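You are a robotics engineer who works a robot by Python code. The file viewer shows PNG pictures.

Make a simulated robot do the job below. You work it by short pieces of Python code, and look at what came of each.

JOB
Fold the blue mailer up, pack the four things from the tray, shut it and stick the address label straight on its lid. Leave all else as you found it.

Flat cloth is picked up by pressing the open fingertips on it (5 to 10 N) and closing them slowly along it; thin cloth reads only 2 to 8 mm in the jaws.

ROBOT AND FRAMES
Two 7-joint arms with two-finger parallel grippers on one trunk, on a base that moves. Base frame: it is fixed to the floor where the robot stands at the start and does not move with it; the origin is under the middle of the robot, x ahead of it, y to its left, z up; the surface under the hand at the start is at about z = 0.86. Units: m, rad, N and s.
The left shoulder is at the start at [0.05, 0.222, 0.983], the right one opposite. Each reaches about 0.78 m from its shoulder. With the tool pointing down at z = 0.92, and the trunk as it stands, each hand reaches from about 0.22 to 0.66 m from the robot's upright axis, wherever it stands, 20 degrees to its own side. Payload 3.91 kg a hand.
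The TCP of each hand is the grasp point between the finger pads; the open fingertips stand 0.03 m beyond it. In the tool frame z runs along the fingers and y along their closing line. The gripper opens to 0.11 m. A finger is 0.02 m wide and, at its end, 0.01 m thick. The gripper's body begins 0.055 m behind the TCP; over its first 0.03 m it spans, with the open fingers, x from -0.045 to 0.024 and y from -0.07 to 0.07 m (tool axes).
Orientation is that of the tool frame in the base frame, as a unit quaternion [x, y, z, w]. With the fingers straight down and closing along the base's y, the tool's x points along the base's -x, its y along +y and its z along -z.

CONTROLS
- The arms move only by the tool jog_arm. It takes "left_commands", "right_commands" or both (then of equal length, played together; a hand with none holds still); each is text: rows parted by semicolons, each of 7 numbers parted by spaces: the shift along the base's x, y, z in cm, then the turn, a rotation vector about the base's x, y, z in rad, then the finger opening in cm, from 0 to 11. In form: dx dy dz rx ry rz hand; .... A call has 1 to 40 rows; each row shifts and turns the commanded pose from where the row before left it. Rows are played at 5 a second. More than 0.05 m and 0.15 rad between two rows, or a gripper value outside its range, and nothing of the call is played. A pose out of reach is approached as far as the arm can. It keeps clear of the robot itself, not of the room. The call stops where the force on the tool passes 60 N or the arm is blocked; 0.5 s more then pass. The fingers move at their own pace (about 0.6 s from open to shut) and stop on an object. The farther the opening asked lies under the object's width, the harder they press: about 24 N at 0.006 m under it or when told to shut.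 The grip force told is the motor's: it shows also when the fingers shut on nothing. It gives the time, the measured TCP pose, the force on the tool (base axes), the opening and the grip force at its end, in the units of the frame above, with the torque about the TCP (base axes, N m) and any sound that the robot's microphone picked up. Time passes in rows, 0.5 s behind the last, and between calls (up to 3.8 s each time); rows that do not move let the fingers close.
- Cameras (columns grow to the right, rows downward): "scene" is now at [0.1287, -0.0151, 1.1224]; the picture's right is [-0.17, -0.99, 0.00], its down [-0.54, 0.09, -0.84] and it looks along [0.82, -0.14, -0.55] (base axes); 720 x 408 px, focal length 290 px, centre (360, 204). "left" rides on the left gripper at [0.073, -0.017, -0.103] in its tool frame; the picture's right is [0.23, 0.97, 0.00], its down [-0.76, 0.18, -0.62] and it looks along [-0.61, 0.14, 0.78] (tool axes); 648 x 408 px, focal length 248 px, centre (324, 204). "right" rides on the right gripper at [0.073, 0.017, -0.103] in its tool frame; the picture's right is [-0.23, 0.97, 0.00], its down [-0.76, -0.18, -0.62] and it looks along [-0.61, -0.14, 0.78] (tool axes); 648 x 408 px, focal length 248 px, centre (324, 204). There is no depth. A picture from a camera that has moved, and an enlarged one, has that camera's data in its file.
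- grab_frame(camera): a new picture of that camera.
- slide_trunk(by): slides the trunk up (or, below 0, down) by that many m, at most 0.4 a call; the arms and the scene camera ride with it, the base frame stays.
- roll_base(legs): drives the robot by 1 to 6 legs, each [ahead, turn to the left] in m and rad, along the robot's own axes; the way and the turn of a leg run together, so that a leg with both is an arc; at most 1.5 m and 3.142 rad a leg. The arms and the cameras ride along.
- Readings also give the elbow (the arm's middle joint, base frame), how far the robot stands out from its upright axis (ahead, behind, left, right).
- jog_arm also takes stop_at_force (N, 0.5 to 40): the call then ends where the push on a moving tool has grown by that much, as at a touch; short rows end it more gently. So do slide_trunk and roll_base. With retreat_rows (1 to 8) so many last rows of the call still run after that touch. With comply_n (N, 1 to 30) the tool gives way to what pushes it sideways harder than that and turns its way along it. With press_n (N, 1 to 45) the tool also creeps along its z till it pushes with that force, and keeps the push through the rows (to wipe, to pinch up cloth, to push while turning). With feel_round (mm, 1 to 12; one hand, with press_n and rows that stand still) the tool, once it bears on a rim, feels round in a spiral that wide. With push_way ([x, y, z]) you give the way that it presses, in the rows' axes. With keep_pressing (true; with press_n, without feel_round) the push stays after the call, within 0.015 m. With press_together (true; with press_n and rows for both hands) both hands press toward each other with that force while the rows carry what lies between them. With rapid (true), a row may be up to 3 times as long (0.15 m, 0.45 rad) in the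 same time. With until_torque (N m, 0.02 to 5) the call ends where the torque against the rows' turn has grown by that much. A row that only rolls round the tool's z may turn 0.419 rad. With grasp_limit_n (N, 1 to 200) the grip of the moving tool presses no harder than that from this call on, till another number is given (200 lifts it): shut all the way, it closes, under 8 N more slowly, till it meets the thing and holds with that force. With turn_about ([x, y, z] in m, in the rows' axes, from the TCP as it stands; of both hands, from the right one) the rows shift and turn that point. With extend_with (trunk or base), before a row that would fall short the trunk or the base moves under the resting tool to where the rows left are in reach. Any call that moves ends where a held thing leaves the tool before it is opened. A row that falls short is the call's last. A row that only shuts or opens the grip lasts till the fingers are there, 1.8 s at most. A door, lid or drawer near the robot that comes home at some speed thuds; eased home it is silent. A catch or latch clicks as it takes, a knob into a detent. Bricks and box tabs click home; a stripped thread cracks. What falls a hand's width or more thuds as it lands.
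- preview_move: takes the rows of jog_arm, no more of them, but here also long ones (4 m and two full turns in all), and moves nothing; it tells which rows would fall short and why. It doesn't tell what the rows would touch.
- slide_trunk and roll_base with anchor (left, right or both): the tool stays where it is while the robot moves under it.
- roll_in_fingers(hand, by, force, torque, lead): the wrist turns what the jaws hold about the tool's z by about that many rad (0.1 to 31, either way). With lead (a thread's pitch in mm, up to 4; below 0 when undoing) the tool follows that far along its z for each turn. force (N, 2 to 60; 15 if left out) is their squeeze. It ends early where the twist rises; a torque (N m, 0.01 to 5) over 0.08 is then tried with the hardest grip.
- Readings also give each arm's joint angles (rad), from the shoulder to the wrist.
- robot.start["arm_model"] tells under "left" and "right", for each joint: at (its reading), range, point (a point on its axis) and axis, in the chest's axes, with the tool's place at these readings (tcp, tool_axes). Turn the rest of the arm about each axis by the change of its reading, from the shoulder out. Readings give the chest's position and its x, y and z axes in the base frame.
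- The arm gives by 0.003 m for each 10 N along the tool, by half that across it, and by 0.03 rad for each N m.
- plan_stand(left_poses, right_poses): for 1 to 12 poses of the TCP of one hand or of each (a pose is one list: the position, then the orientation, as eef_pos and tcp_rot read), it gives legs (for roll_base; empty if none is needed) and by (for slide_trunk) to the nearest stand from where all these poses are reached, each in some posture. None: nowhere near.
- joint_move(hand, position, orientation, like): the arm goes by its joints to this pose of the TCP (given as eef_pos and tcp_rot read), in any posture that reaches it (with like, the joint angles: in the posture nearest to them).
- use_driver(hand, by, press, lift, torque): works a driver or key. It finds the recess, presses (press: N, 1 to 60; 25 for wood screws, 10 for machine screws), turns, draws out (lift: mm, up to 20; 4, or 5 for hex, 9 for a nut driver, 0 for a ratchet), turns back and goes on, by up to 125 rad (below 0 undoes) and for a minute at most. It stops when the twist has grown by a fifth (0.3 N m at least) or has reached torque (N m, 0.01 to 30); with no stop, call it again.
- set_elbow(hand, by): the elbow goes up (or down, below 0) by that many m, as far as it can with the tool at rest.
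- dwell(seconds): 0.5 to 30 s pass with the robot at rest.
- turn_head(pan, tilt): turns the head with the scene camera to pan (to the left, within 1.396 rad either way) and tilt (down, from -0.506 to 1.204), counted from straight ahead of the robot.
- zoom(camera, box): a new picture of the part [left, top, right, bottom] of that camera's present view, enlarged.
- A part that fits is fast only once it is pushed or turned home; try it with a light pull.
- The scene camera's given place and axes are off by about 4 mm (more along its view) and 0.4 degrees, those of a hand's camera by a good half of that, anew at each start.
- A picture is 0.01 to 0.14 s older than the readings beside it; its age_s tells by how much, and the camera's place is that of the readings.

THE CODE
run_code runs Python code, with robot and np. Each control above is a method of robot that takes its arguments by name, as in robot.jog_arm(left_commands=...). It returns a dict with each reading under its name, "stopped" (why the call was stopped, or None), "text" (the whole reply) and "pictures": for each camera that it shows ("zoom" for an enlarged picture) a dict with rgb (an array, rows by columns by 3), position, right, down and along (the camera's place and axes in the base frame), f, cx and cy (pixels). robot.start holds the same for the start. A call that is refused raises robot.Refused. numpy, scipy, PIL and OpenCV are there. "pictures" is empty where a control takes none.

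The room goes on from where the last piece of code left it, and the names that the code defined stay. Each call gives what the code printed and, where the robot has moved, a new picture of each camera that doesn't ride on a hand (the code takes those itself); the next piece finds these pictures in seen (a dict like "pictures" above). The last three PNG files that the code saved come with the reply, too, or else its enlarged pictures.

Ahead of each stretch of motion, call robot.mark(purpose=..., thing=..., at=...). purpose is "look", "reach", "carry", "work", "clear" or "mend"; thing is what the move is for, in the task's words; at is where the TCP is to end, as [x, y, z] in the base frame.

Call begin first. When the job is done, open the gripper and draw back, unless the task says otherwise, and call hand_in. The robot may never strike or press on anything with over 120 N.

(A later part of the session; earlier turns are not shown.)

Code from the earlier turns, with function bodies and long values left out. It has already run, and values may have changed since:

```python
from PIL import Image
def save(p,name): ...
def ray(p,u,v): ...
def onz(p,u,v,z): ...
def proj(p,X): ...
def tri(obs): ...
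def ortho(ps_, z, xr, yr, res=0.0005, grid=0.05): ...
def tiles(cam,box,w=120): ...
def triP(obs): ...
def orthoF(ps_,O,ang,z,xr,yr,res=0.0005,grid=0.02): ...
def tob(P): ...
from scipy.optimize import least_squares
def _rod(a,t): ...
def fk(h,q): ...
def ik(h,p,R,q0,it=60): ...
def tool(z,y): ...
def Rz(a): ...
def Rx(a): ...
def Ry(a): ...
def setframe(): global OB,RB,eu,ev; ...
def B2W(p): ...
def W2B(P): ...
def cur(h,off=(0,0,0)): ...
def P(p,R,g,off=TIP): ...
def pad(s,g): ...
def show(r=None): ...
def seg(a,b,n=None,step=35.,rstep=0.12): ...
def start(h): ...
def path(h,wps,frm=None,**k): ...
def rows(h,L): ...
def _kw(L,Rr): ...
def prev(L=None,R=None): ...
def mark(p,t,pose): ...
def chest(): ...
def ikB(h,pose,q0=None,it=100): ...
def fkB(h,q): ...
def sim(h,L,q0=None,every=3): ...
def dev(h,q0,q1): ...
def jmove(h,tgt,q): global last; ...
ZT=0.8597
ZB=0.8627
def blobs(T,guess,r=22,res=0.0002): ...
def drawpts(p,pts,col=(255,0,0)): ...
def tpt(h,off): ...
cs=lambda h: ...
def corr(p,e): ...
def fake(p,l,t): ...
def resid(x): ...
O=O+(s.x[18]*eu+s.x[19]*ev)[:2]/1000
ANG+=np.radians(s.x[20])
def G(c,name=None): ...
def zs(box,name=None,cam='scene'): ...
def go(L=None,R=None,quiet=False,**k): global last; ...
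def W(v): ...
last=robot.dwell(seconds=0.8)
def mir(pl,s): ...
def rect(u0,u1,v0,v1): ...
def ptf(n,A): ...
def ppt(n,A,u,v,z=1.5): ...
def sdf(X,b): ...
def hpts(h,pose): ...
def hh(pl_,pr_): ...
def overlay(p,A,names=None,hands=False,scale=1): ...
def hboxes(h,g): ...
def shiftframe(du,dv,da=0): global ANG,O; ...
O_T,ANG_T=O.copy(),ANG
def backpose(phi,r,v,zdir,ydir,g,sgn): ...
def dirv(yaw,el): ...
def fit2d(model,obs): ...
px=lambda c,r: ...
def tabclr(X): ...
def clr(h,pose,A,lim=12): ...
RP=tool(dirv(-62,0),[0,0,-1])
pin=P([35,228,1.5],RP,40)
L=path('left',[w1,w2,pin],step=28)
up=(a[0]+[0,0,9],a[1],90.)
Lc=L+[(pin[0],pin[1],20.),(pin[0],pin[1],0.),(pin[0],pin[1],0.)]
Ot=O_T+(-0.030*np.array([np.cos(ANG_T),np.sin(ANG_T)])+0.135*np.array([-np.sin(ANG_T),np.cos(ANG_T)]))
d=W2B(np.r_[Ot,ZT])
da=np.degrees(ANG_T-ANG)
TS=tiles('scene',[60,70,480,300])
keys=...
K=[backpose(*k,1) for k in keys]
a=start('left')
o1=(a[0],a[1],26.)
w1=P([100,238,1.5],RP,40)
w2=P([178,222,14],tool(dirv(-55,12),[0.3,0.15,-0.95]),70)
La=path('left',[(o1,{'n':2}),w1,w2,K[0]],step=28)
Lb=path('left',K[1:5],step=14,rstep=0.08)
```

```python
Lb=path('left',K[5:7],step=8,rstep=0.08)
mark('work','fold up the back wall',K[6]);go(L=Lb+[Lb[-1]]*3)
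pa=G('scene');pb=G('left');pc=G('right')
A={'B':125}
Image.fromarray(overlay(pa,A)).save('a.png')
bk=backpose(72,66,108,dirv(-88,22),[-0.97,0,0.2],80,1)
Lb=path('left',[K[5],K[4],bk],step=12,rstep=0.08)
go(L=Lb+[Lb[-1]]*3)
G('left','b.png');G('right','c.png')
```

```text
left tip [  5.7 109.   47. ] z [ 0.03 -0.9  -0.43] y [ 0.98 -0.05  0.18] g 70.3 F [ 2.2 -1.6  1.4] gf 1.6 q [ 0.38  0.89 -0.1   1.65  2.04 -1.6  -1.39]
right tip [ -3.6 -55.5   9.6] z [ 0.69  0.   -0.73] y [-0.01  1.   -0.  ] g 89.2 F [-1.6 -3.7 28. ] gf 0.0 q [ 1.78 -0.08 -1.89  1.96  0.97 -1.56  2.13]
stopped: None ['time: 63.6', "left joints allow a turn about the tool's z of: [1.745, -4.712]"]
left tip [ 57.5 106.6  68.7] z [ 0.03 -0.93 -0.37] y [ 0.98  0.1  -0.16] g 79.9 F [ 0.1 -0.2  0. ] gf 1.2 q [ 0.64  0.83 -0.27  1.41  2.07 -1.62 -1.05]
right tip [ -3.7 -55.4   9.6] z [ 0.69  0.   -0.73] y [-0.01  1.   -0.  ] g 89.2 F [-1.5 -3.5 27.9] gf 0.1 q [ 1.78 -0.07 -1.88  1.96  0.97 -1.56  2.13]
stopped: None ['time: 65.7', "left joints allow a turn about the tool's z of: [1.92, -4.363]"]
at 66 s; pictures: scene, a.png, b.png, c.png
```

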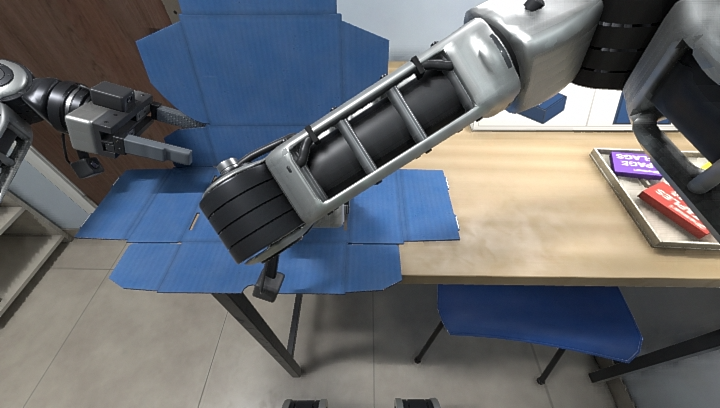

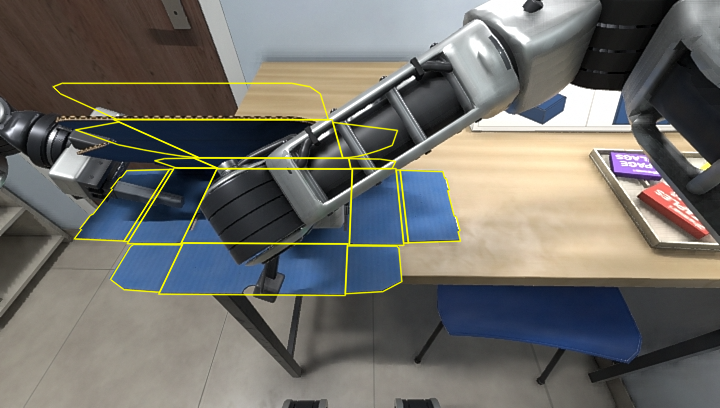

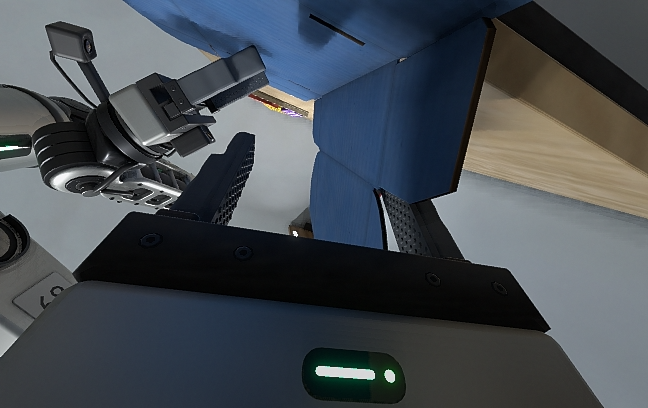

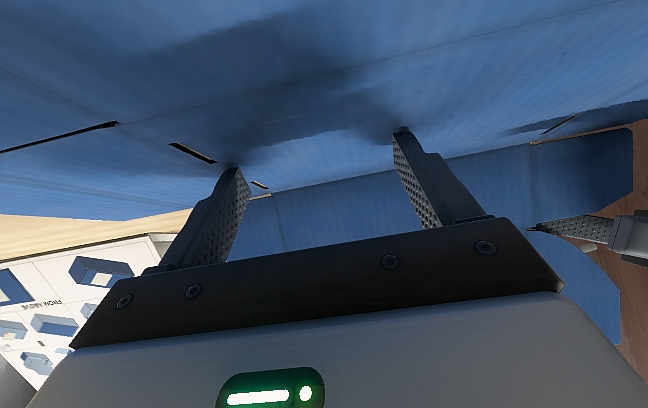

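```python
def fitA(obs,free,A0,pose=False):
    def f(x):
        A=dict(A0);A.update(dict(zip(free,x)));r=[]
        for p,n,(u,v),uv in obs:
            X=ppt(n,A,u,v)
            if pose:X=Rz(x[-1])@X+[x[-3],x[-2],0]
            uu,w=proj(p,B2W(X));r+=list((uu-np.array(uv))/p['f']*w*1000)
        return np.array(r)
    s=least_squares(f,[A0.get(k,0.) for k in free]+([0,0,0] if pose else []))
    A=dict(A0);A.update({k:round(float(x),1) for k,x in zip(free,s.x)});print(A,np.round(s.x[len(free):],1),'res',np.round(s.fun,1));return A
pnow=G('scene');plnow=G('left')
A=fitA([(pnow,'fL',(263,168),(136,41)),(pnow,'fR',(263,-168),(389,39)),(pnow,'lid',(291.5,-103.5),(341,13)),(pnow,'lid',(147,-103.5),(339,120)),(plnow,'eBL',(129,181),(457,191)),(plnow,'eBL',(142,157),(411,203))],['B','lid'],{'B':72,'lid':0})
Image.fromarray(overlay(pnow,A,scale=2)).save('a.png');Image.fromarray(overlay(plnow,A,names=['B','eBL','fL','lid','eBR'],scale=2)).save('b.png')
Image.fromarray(overlay(pb,{'B':128},names=['B','eBL','fL','lid','eBR'],scale=2)).save('c.png')
print(clr('left',cur('left'),A))
```

```text
{'B': 74.3, 'lid': 0.9} [] res [ 0.3 -1.2  2.3  0.9 -0.5  1.   8.4  9.2  1.2  0.5  1.7  1.1]
['f+/B 3', 'f+/lid 4', 'f+/eBL -0', 'f+/fL 2']
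at 66 s; pictures: a.png, b.png, c.png
```

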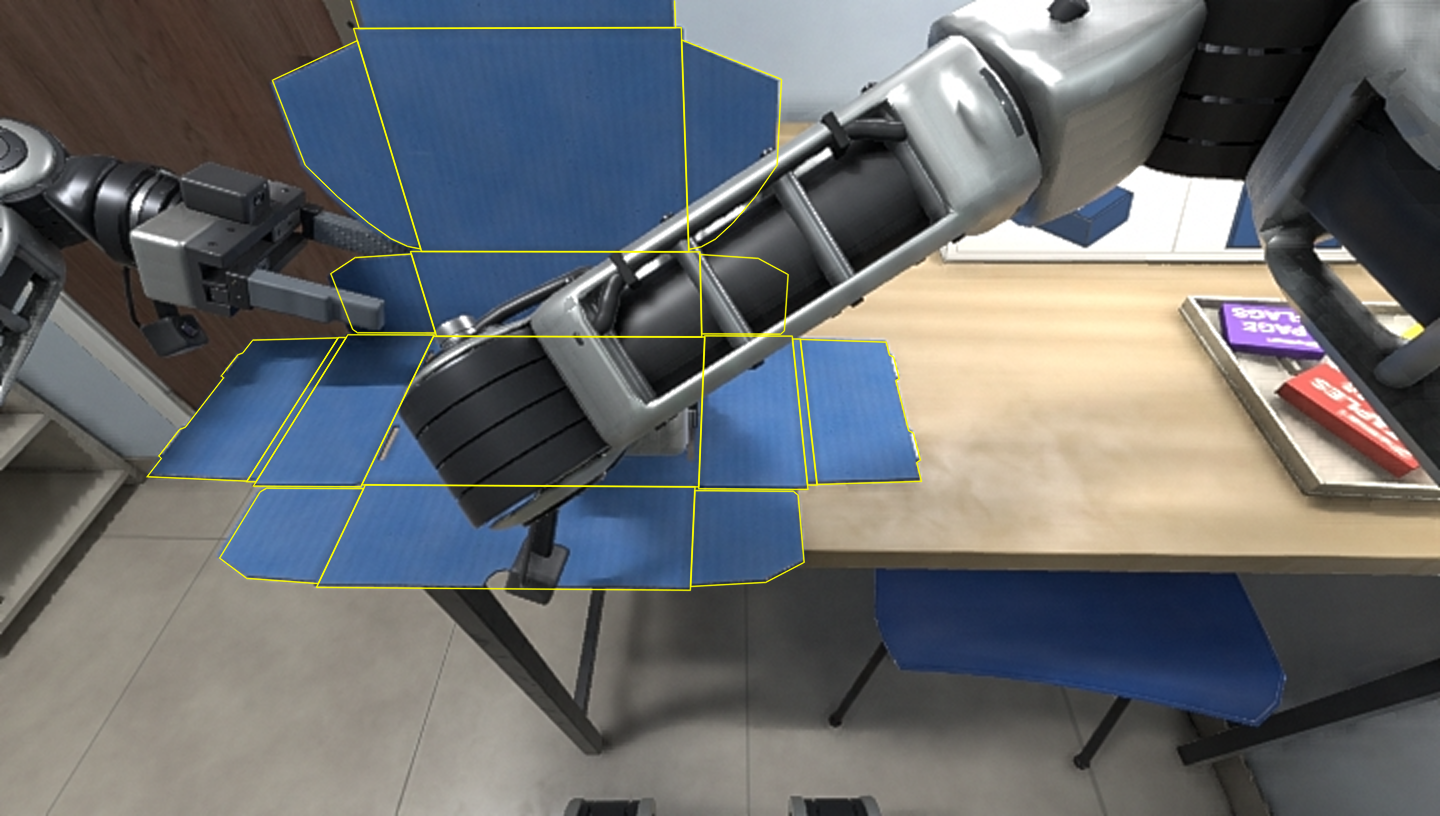

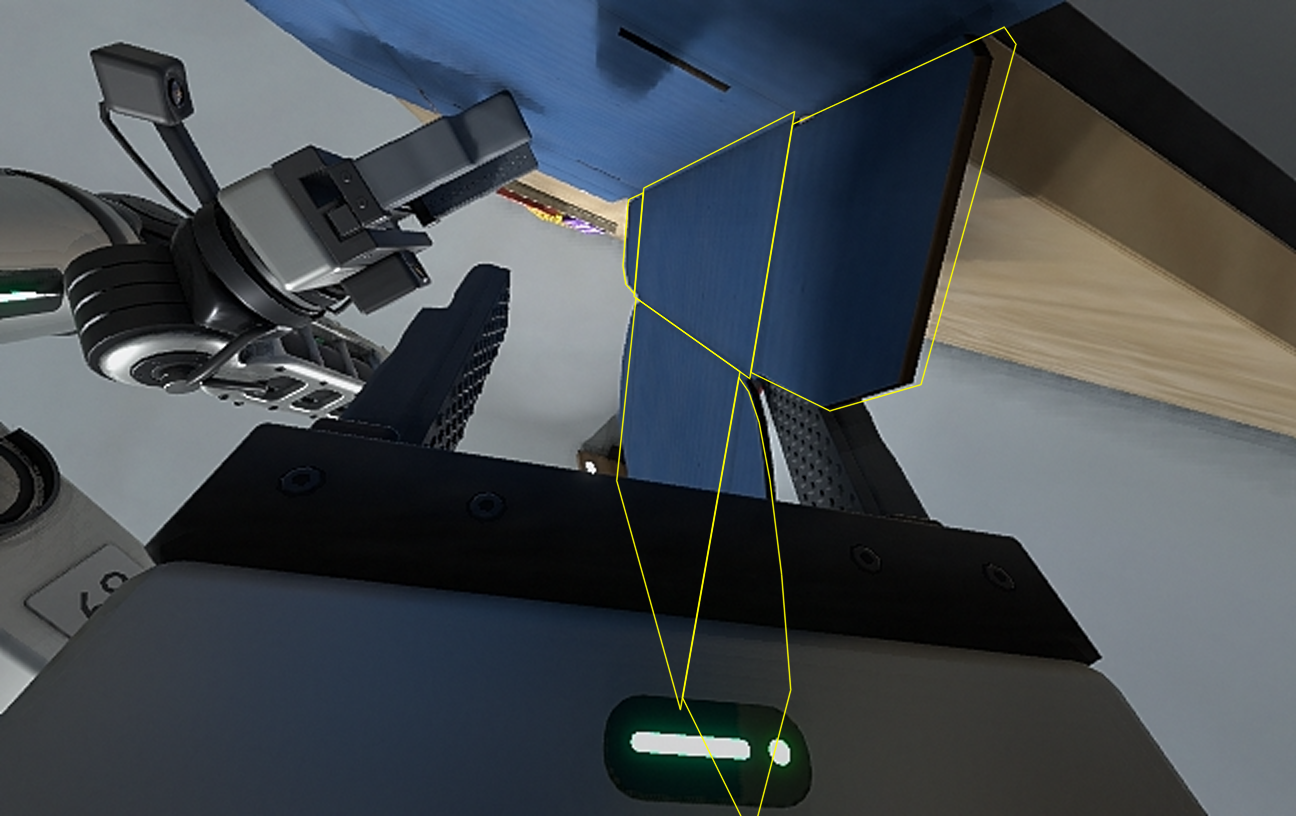

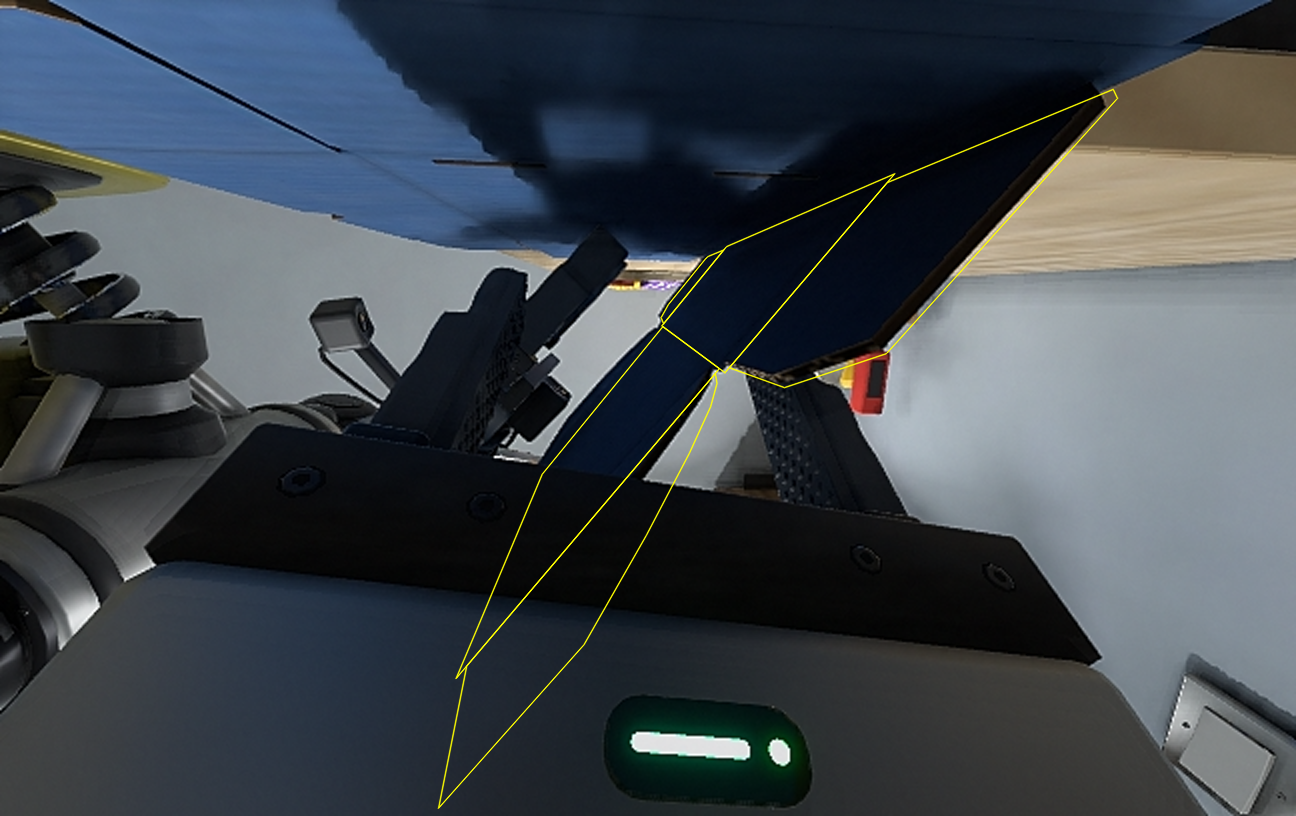

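```python
K138=backpose(138,64,106,dirv(-86,29),[-1,0,-0.2],70,1)
print(clr('left',K138,{'B':141}),clr('left',K138,{'B':141,'lid':-12}))
mark('work','fold up the back wall',K138)
go(L=path('left',[K[4],K[5],K[6]],step=14,rstep=0.09),quiet=True)
Lb=path('left',[K138],n=4)
go(L=Lb+[Lb[-1]]*5,stop_at_force=12)
pb=G('left');pa=G('scene','a.png')
Image.fromarray(overlay(pb,{'B':140},names=['B','eBL','fL','lid','eBR'],scale=2)).save('b.png')
```

```text
['f+/B -1', 'f+/lid 8', 'f+/eBL -1', 'cam/iL 11', 'f+/fL 9', 'body/fL 1', 'xbox/fL 1'] ['f+/B -1', 'f+/lid 8', 'f+/eBL -1', 'cam/iL 11', 'f+/fL 9', 'body/fL 1', 'xbox/fL -4']
left tip [ -4.4 108.4  42.1] z [ 0.07 -0.88 -0.47] y [ 0.98 -0.03  0.2 ] g 72.3 F [ 7.  -0.1  8.3] gf 3.7 q [ 0.3   0.94 -0.06  1.74  2.03 -1.53 -1.38]
right tip [ -3.7 -55.4   9.6] z [ 0.69  0.01 -0.73] y [-0.01  1.   -0.  ] g 89.2 F [-1.8 -3.2 28. ] gf 0.2 q [ 1.78 -0.07 -1.88  1.96  0.97 -1.56  2.13]
stopped: None ['time: 69.4', "left joints allow a turn about the tool's z of: [1.745, -4.538]"]
at 69 s; pictures: scene, a.png, b.png
```

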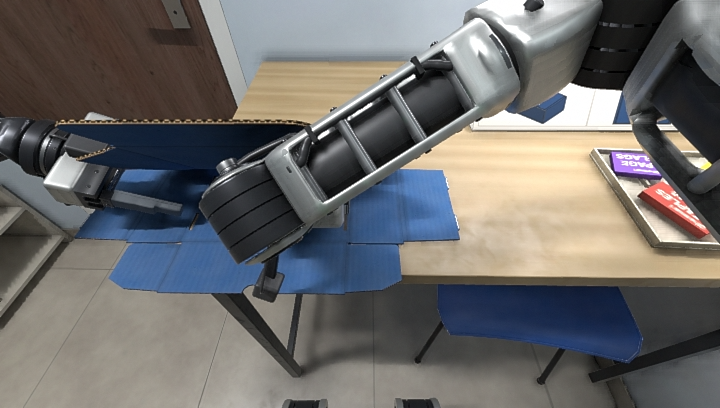

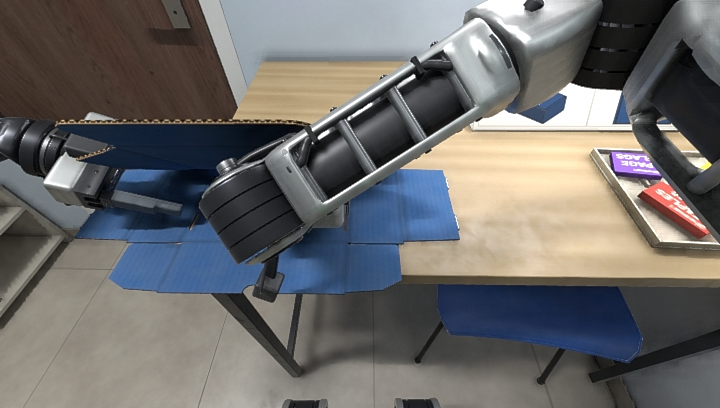

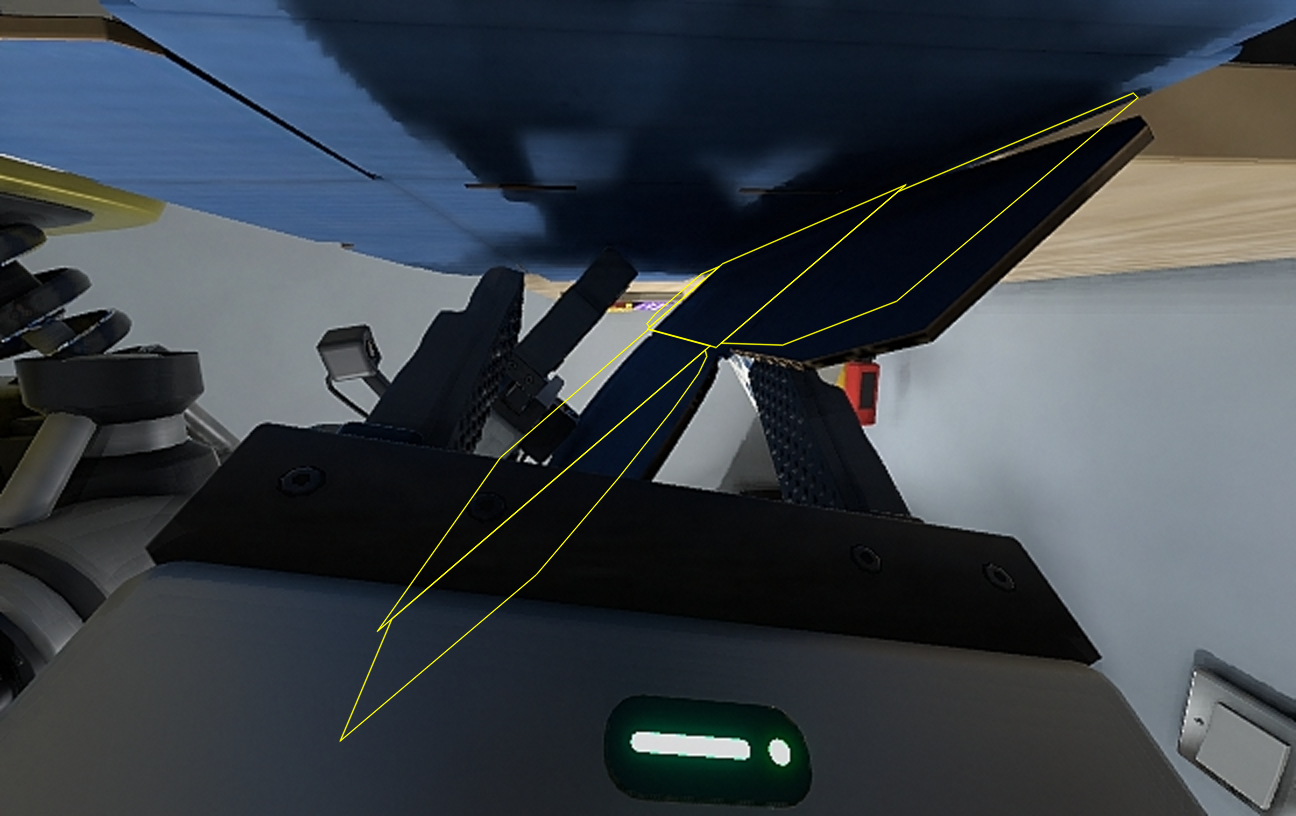

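```python
Af=fitA([(pb,'eBL',(129,181),(465,168)),(pb,'eBL',(142,157),(403,181)),(pb,'eBL',(80,181),(573,66)),(pb,'B',(147,112),(362,176)),(pa,'tuck',(359,82),(67,121)),(pa,'fL',(263,168),(72,160))],['B','lid','eBL'],{'B':131,'lid':0})
bk=backpose(62,66,110,dirv(-88,20),[-0.93,0,0.35],80,1)
Lb=path('left',[K[6],K[5],K[4],bk],step=14,rstep=0.09)
mark('clear','back wall',bk)
go(L=Lb+[Lb[-1]]*2)
pnow=G('scene');plnow=G('left','b.png')
```

```text
{'B': 139.5, 'lid': -11.0, 'eBL': -6.0} [] res [-1.6  0.1 -2.   0.3  1.6  0.8 -2.  -0.9 -4.7  3.6  2.8 -6.8]
left tip [ 67.8 106.4  71.6] z [ 0.03 -0.94 -0.34] y [ 0.94  0.13 -0.3 ] g 80.2 F [ 0.1 -0.9 -0.1] gf 0.1 q [ 0.68  0.8  -0.28  1.34  2.08 -1.64 -0.93]
right tip [ -3.7 -55.3   9.6] z [ 0.69  0.01 -0.73] y [-0.01  1.   -0.  ] g 89.2 F [-2.2 -5.6 28. ] gf 0.1 q [ 1.78 -0.07 -1.88  1.96  0.97 -1.56  2.13]
stopped: None ['time: 71.9', "left joints allow a turn about the tool's z of: [2.094, -4.189]"]
at 72 s; pictures: scene, b.png
```

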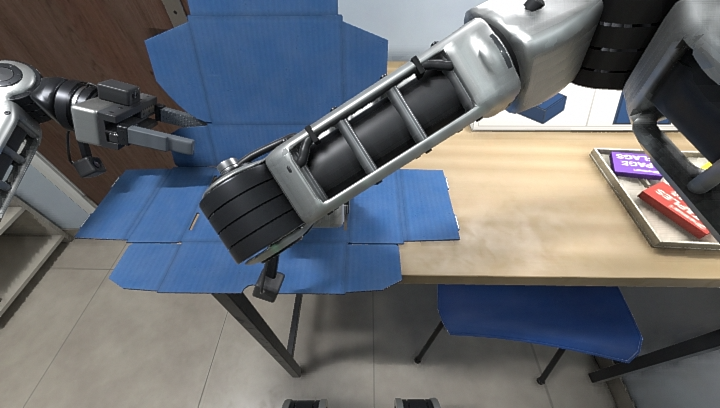

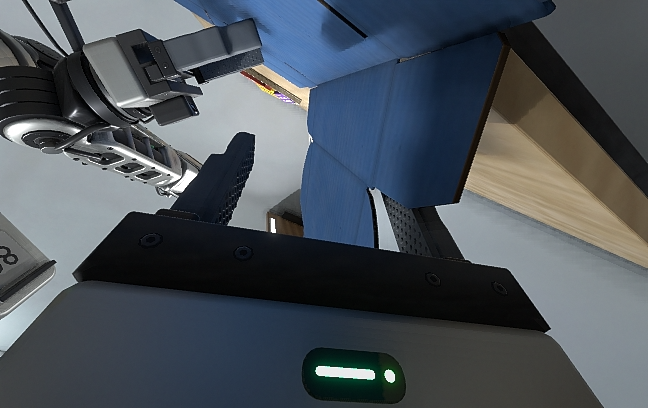

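```python
Zs=zs([120,0,420,170]);Zl=zs([320,20,540,230],cam='left')
A=fitA([(pnow,'fL',(263,168),(146,41)),(pnow,'fR',(263,-168),(388,39)),(pnow,'lid',(291.5,-103.5),(342,14)),(plnow,'eBL',(129,181),(457,203)),(plnow,'eBL',(142,157),(412,207))],['B','lid','eBL'],{'B':72,'lid':0})
Image.fromarray(overlay(Zs,A,scale=2)).save('a.png');Image.fromarray(overlay(Zl,A,names=['B','eBL','fL','lid','eBR'],scale=2)).save('b.png')
print(clr('left',cur('left'),A))
prn=G('right');Zr=zs([480,110,648,280],cam='right');Image.fromarray(overlay(Zr,A,scale=2)).save('c.png')
```

```text
{'B': 66.6, 'lid': 3.3, 'eBL': 1.9} [] res [ 0.2 -2.   2.1  0.3 -0.3  0.7 -0.1 -0.6  0.2  0.8]
['f+/B 4', 'f+/lid 6', 'f+/eBL -0', 'f+/fL 3']
at 72 s; pictures: a.png, b.png, c.png
```

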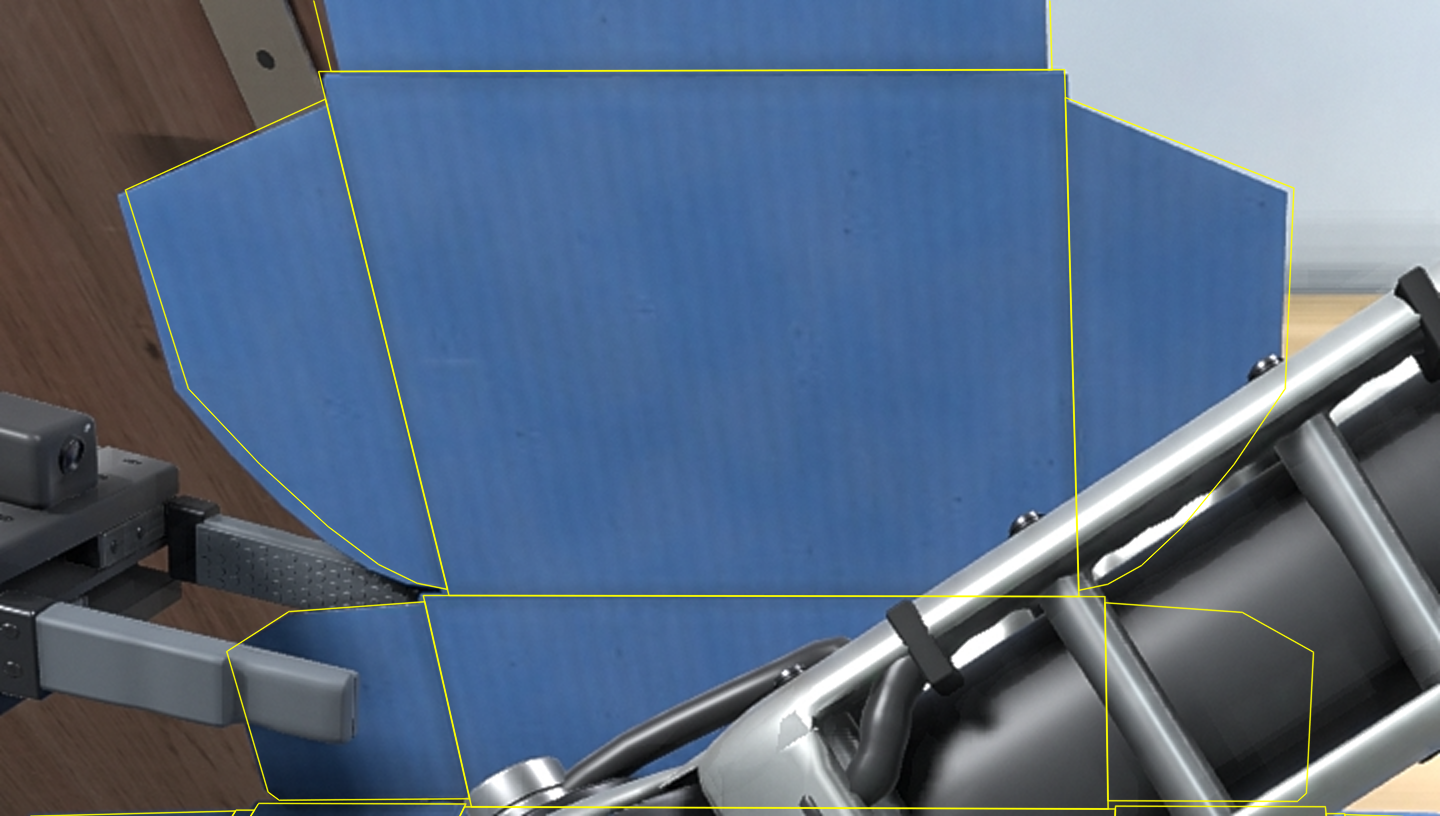

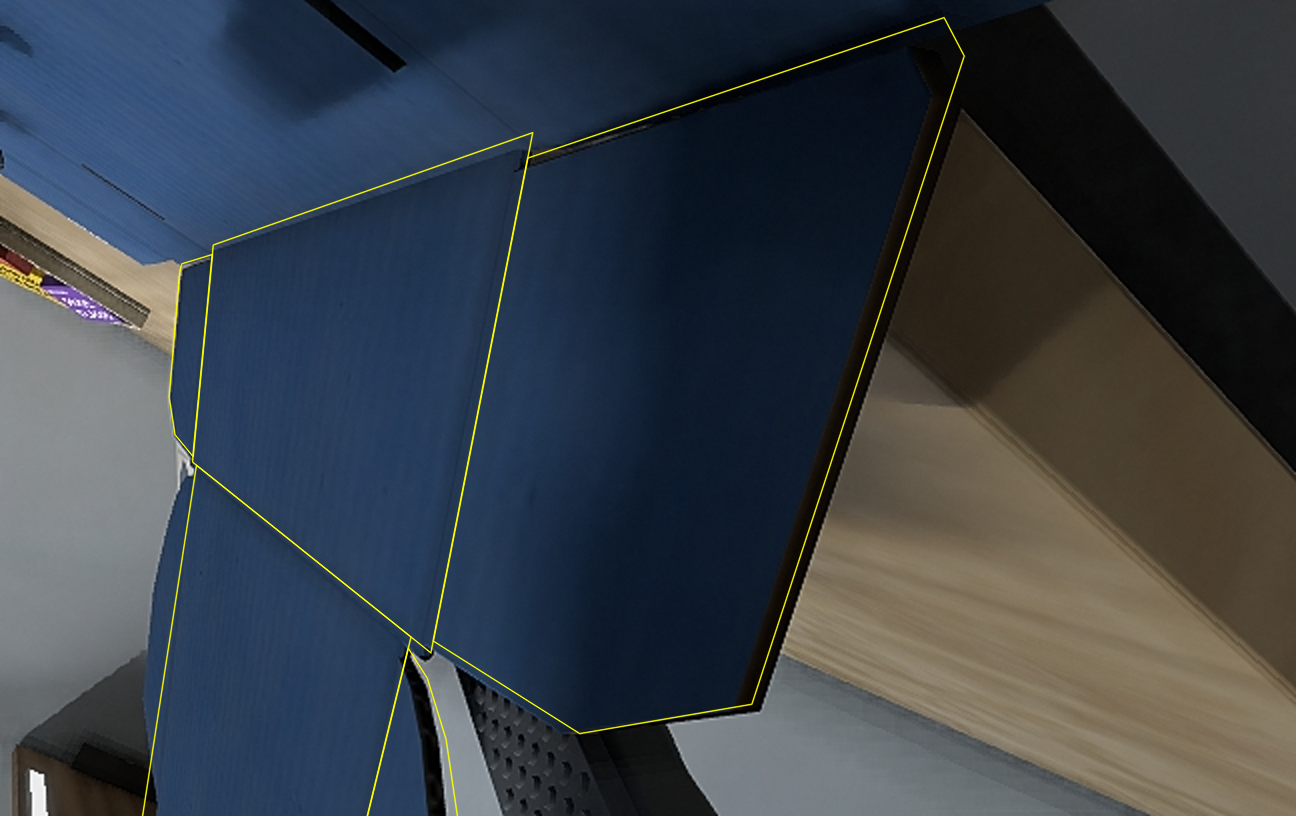

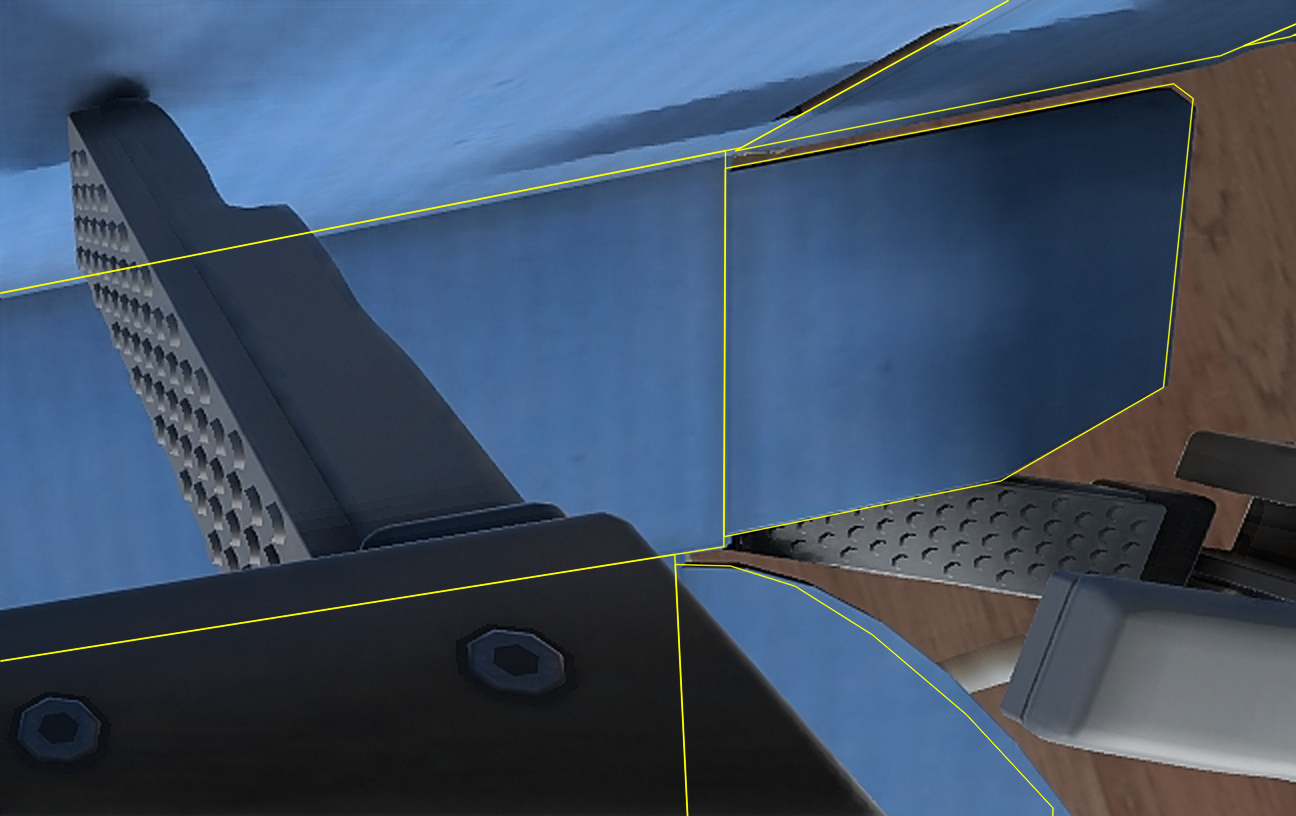

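```python
bk=backpose(42,62,158,dirv(-86,16),[-0.85,0,0.52],80,1)
print(clr('left',bk,{'B':66}))
Lb=path('left',[bk],step=14,rstep=0.09)
mark('reach','back left ear',bk)
go(L=Lb+[Lb[-1]]*2)
pnow=G('scene');plnow=G('left','b.png')
```

```text
[]
left tip [ 88.1 150.8  60.9] z [ 0.07 -0.96 -0.26] y [ 0.86  0.19 -0.48] g 80.1 F [0.  0.4 0.5] gf 0.3 q [ 0.74  0.8  -0.31  1.09  2.13 -1.71 -0.89]
right tip [ -3.7 -55.3   9.6] z [ 0.69  0.01 -0.73] y [-0.01  1.   -0.  ] g 89.2 F [-1.5 -5.  28.3] gf 0.1 q [ 1.78 -0.07 -1.89  1.96  0.97 -1.56  2.13]
stopped: None ['time: 73.4', "left joints allow a turn about the tool's z of: [2.094, -4.189]"]
at 73 s; pictures: scene, b.png
```

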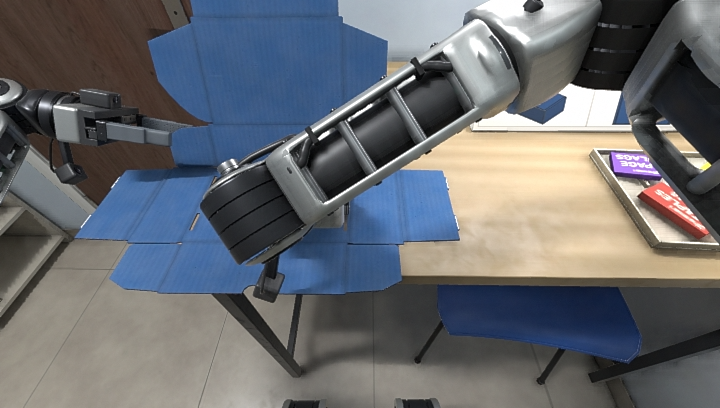

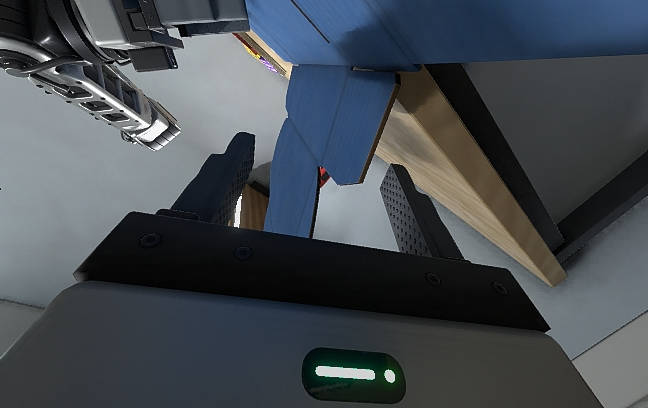

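```python
Zl=zs([270,50,420,200],cam='left')
A=fitA([(pnow,'fL',(263,168),(148,41)),(pnow,'fR',(263,-168),(388,40)),(pnow,'lid',(291.5,-103.5),(342,16)),(plnow,'eBL',(129,181),(361,183)),(plnow,'eBL',(142,157),(338,185))],['B','lid'],{'B':72,'lid':0})
last=robot.dwell(seconds=5);show()
Zl2=zs([270,50,420,200],cam='left')
Image.fromarray(np.hstack([overlay(Zl,A,names=['B','eBL','fL','lid','eBR']),overlay(Zl2,A,names=['B','eBL','fL','lid','eBR'])])).save('a.png')
```

```text
{'B': 67.1, 'lid': 0.8} [] res [ 0.3 -0.9  1.8  0.   0.1 -0.4  0.1 -1.4  0.4 -0.9]
left tip [ 88.  150.8  60.8] z [ 0.07 -0.96 -0.26] y [ 0.86  0.19 -0.47] g 80.1 F [ 0.5 -0.1 -0.5] gf 0.0 q [ 0.74  0.8  -0.31  1.09  2.13 -1.71 -0.89]
right tip [ -3.7 -55.3   9.6] z [ 0.69  0.01 -0.73] y [-0.01  1.   -0.  ] g 89.2 F [-1.5 -4.2 28. ] gf 0.1 q [ 1.78 -0.08 -1.89  1.96  0.97 -1.56  2.13]
stopped: None ['time: 78.4']
at 78 s; pictures: scene, a.png
```

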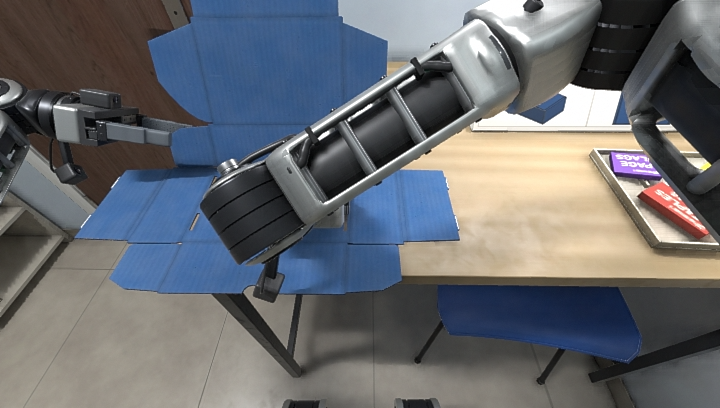

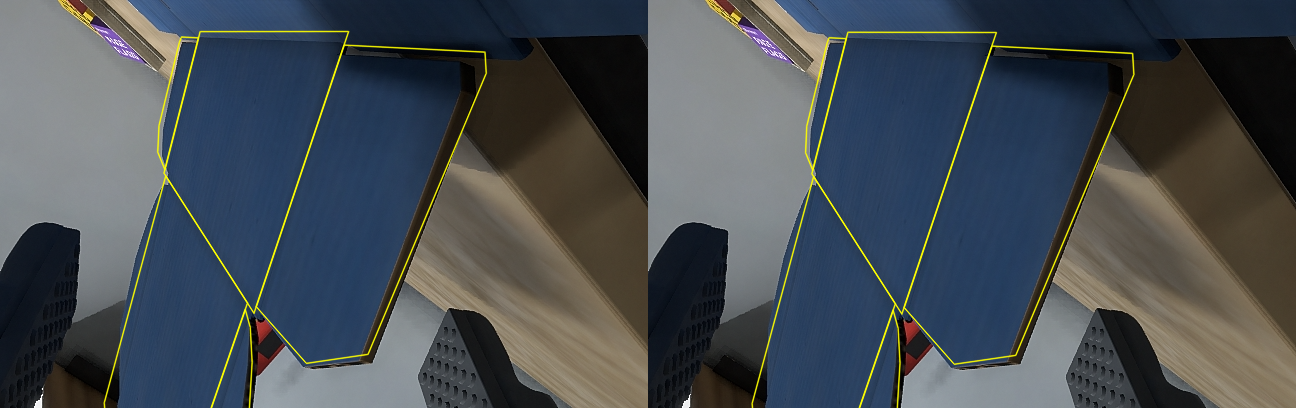

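```python
def wallaxes(wall,phi):
    a=np.radians(phi);s=1 if wall=='B' else -1
    return np.array([s*74,0,1.5]),np.array([s*np.cos(a),0,np.sin(a)]),np.array([-s*np.sin(a),0,np.cos(a)])
def earpt(wall,phi,side,eps,d,r):
    h,rad,n=wallaxes(wall,phi);e=np.radians(eps);vv=np.array([0,side,0.])
    return h+vv*112+rad*r+(vv*np.cos(e)+n*np.sin(e))*d+1.5*(vv*np.sin(e)-n*np.cos(e))
RE=tool([0.03,-0.9,-0.43],[0.92,0,-0.39]);g=80
KE=[];AE=[]
for eps in (-12,0,15,30,45,60,75,90,105,120,132,144):
    phi=67+(12 if 5<eps<50 else 8 if 50<=eps<80 else 0 if eps<110 else -5)
    y=g/2+(0 if eps<90 else 4 if eps==90 else 9)
    KE.append(P(earpt('B',phi,1,eps,52,33),RE,g,(-10,y,30)));AE.append({'B':phi,'eBL':max(eps,0)})
    print(eps,clr('left',KE[-1],AE[-1]),hh(KE[-1],cur('right')))
L=path('left',KE,step=16);print(len(L),[clr('left',w,{'B':67}) for w in L[:4]]);prev(L=L)
```

```text
-12 ['f+/eBL 7'] (146, 'f-', 'f+')
0 ['f+/eBL -3'] (146, 'f-', 'f+')
15 ['f+/eBL -1'] (142, 'f-', 'f+')
30 ['f+/eBL 0'] (137, 'f-', 'f+')
45 ['f+/eBL 1'] (129, 'f-', 'body')
60 ['f+/eBL 1'] (118, 'f-', 'body')
75 ['f+/eBL 1'] (106, 'f-', 'body')
90 ['f+/eBL -1'] (92, 'f-', 'body')
105 ['f+/eBL 0'] (77, 'f-', 'body')
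120 ['f+/eBL 0'] (65, 'f-', 'body')
132 ['f+/eBL 0'] (56, 'f-', 'body')
144 ['f+/eBL -0'] (50, 'f-', 'body')
15 [[], [], ['f+/eBL 7'], ['f+/eBL -3']]
preview(15): every row is in reach
at 78 s; pictures: scene
```

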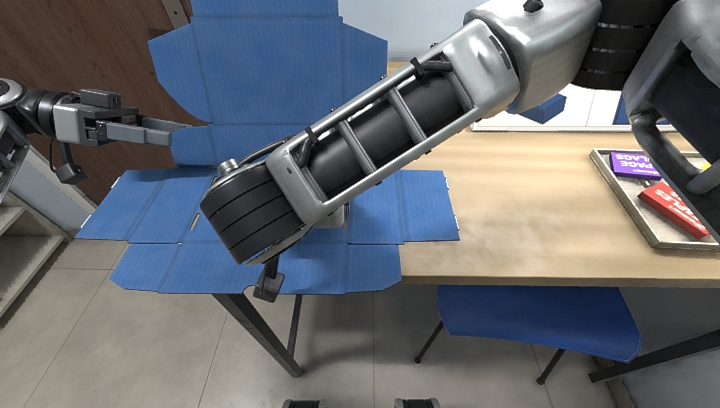

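```python
mark('work','fold in the back left ear',KE[-1])
go(L=L+[L[-1]]*3)
pe1=G('left');ps_1=G('scene')
out=[(KE[-1][0]+np.array([-6,30,4]),RE,80.),(KE[-1][0]+np.array([-14,85,14]),RE,80.)]
mark('clear','back left ear',out[-1])
go(L=path('left',out,step=16))
pe2=G('left');ps_2=G('scene')
Image.fromarray(np.hstack([overlay(pe1,AE[-1],names=['B','eBL','fL','lid']),overlay(pe2,{'B':67,'eBL':75},names=['B','eBL','fL','lid'])])).save('a.png')
Image.fromarray(overlay(zs([120,70,300,210]),{'B':67,'eBL':75},scale=2)).save('b.png')
```

```text
left tip [12.8 66.7 52.7] z [ 0.03 -0.91 -0.42] y [ 0.93  0.18 -0.31] g 80.1 F [ 0.2  0.7 -0.4] gf 0.0 q [ 0.46  0.92 -0.27  1.72  2.07 -1.45 -0.8 ]
right tip [ -3.7 -55.3   9.6] z [ 0.69  0.01 -0.73] y [-0.01  1.   -0.  ] g 89.2 F [-1.9 -4.3 27.4] gf 0.0 q [ 1.78 -0.07 -1.89  1.96  0.97 -1.56  2.13]
stopped: None ['time: 82.0', "left joints allow a turn about the tool's z of: [2.269, -4.014]"]
left tip [ -2.3 152.1  65.4] z [ 0.03 -0.91 -0.42] y [ 0.93  0.18 -0.31] g 80.1 F [-0.6 -0.1 -0.6] gf 0.0 q [ 0.39  1.06 -0.14  1.57  2.21 -1.61 -0.94]
right tip [ -3.6 -55.2   9.6] z [ 0.69  0.01 -0.73] y [-0.01  1.   -0.  ] g 89.2 F [-1.3 -3.7 28.1] gf 0.0 q [ 1.78 -0.08 -1.89  1.95  0.97 -1.56  2.13]
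stopped: None ['time: 84.2', "left joints allow a turn about the tool's z of: [2.269, -4.189]"]
at 84 s; pictures: scene, a.png, b.png
```

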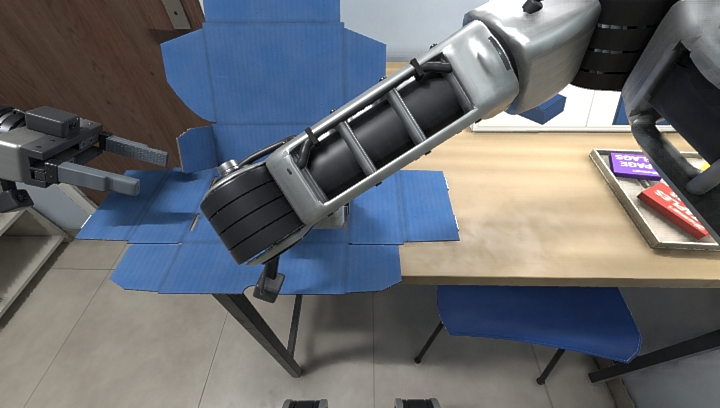

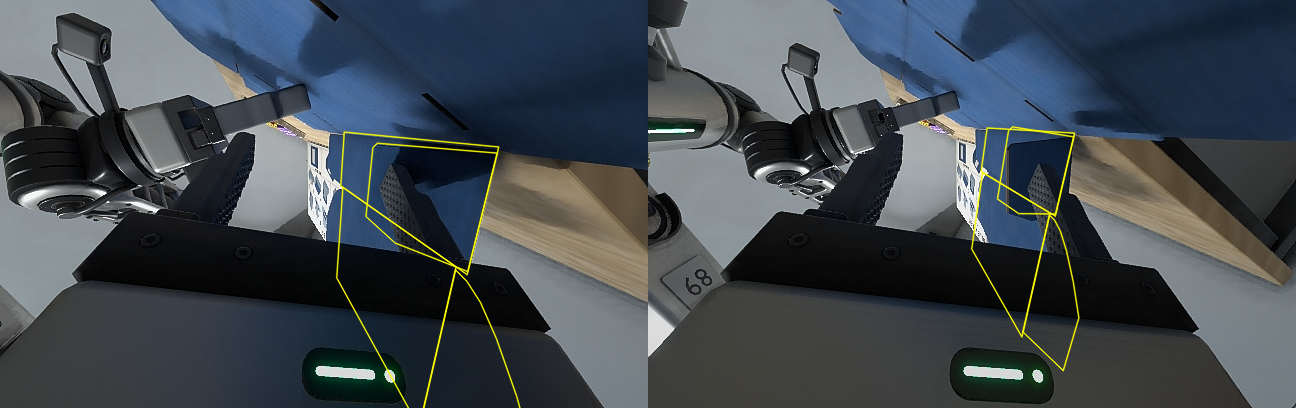

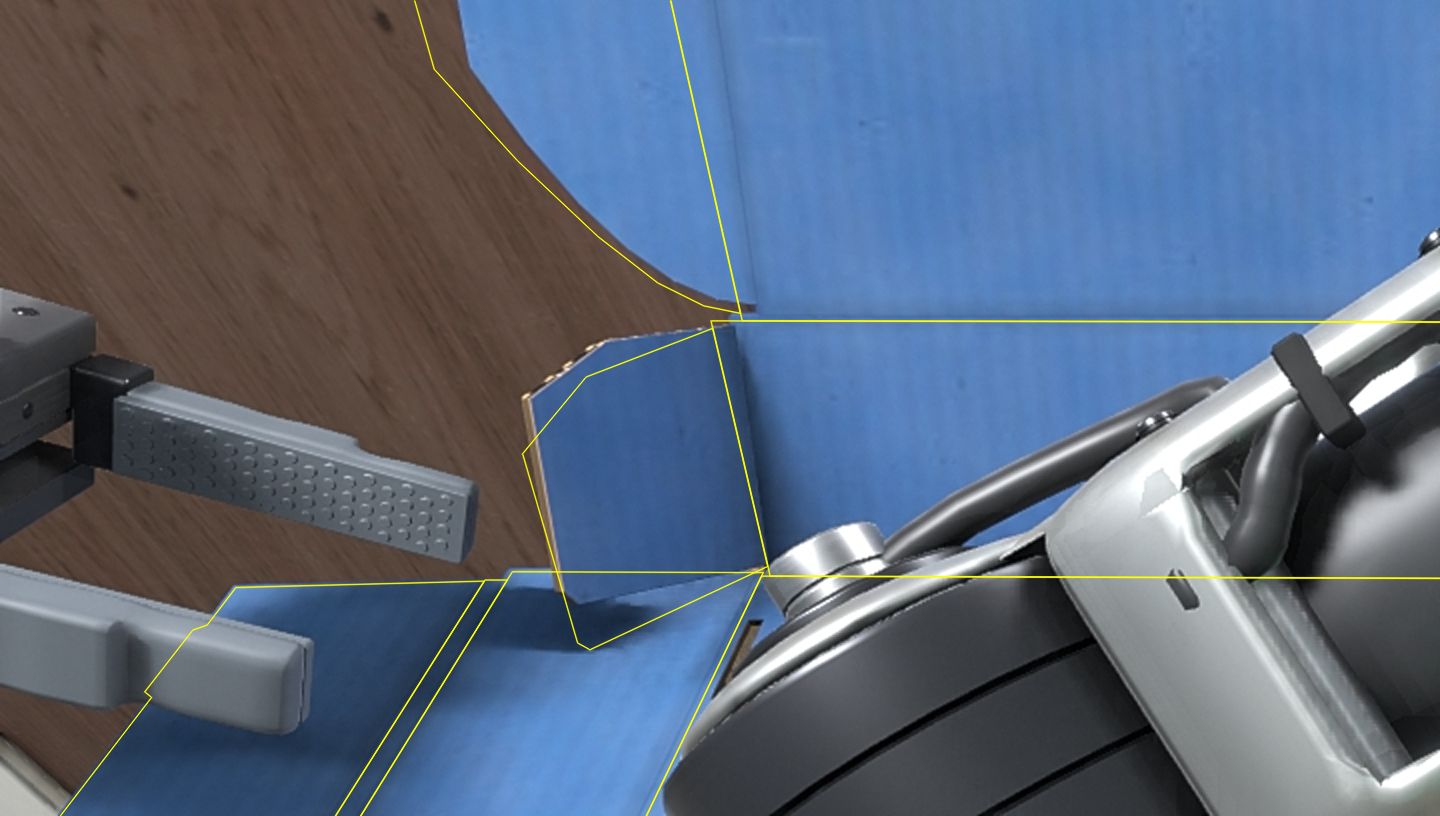

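```python
Z=zs([120,70,300,210])
A=fitA([(ps_2,'fL',(263,168),(161,44)),(ps_2,'fR',(263,-168),(386,43)),(Z,'eBL',(129,181),(263,198)),(Z,'eBL',(142,157),(302,171)),(Z,'eBL',(80,181),(281,296))],['B','lid','eBL'],{'B':62,'lid':0,'eBL':70})
Image.fromarray(overlay(Z,A,scale=2)).save('a.png')
im=np.array(pe1['rgb']).astype(float);pe1b=dict(pe1);pe1b['rgb']=(255*(im/255)**0.55).astype(np.uint8)
Image.fromarray(overlay(pe1b,{'B':55,'eBL':130},names=['B','eBL'],scale=2)).save('b.png')
Image.fromarray(overlay(ps_1,{'B':55,'eBL':130},scale=2)).save('c.png')
```

```text
{'B': 56.5, 'lid': 4.3, 'eBL': 72.9} [] res [ 0.5 -0.9  2.5  0.1  0.4 -0.1 -0.5 -1.  -0.1  0.6]
at 84 s; pictures: a.png, b.png, c.png
```

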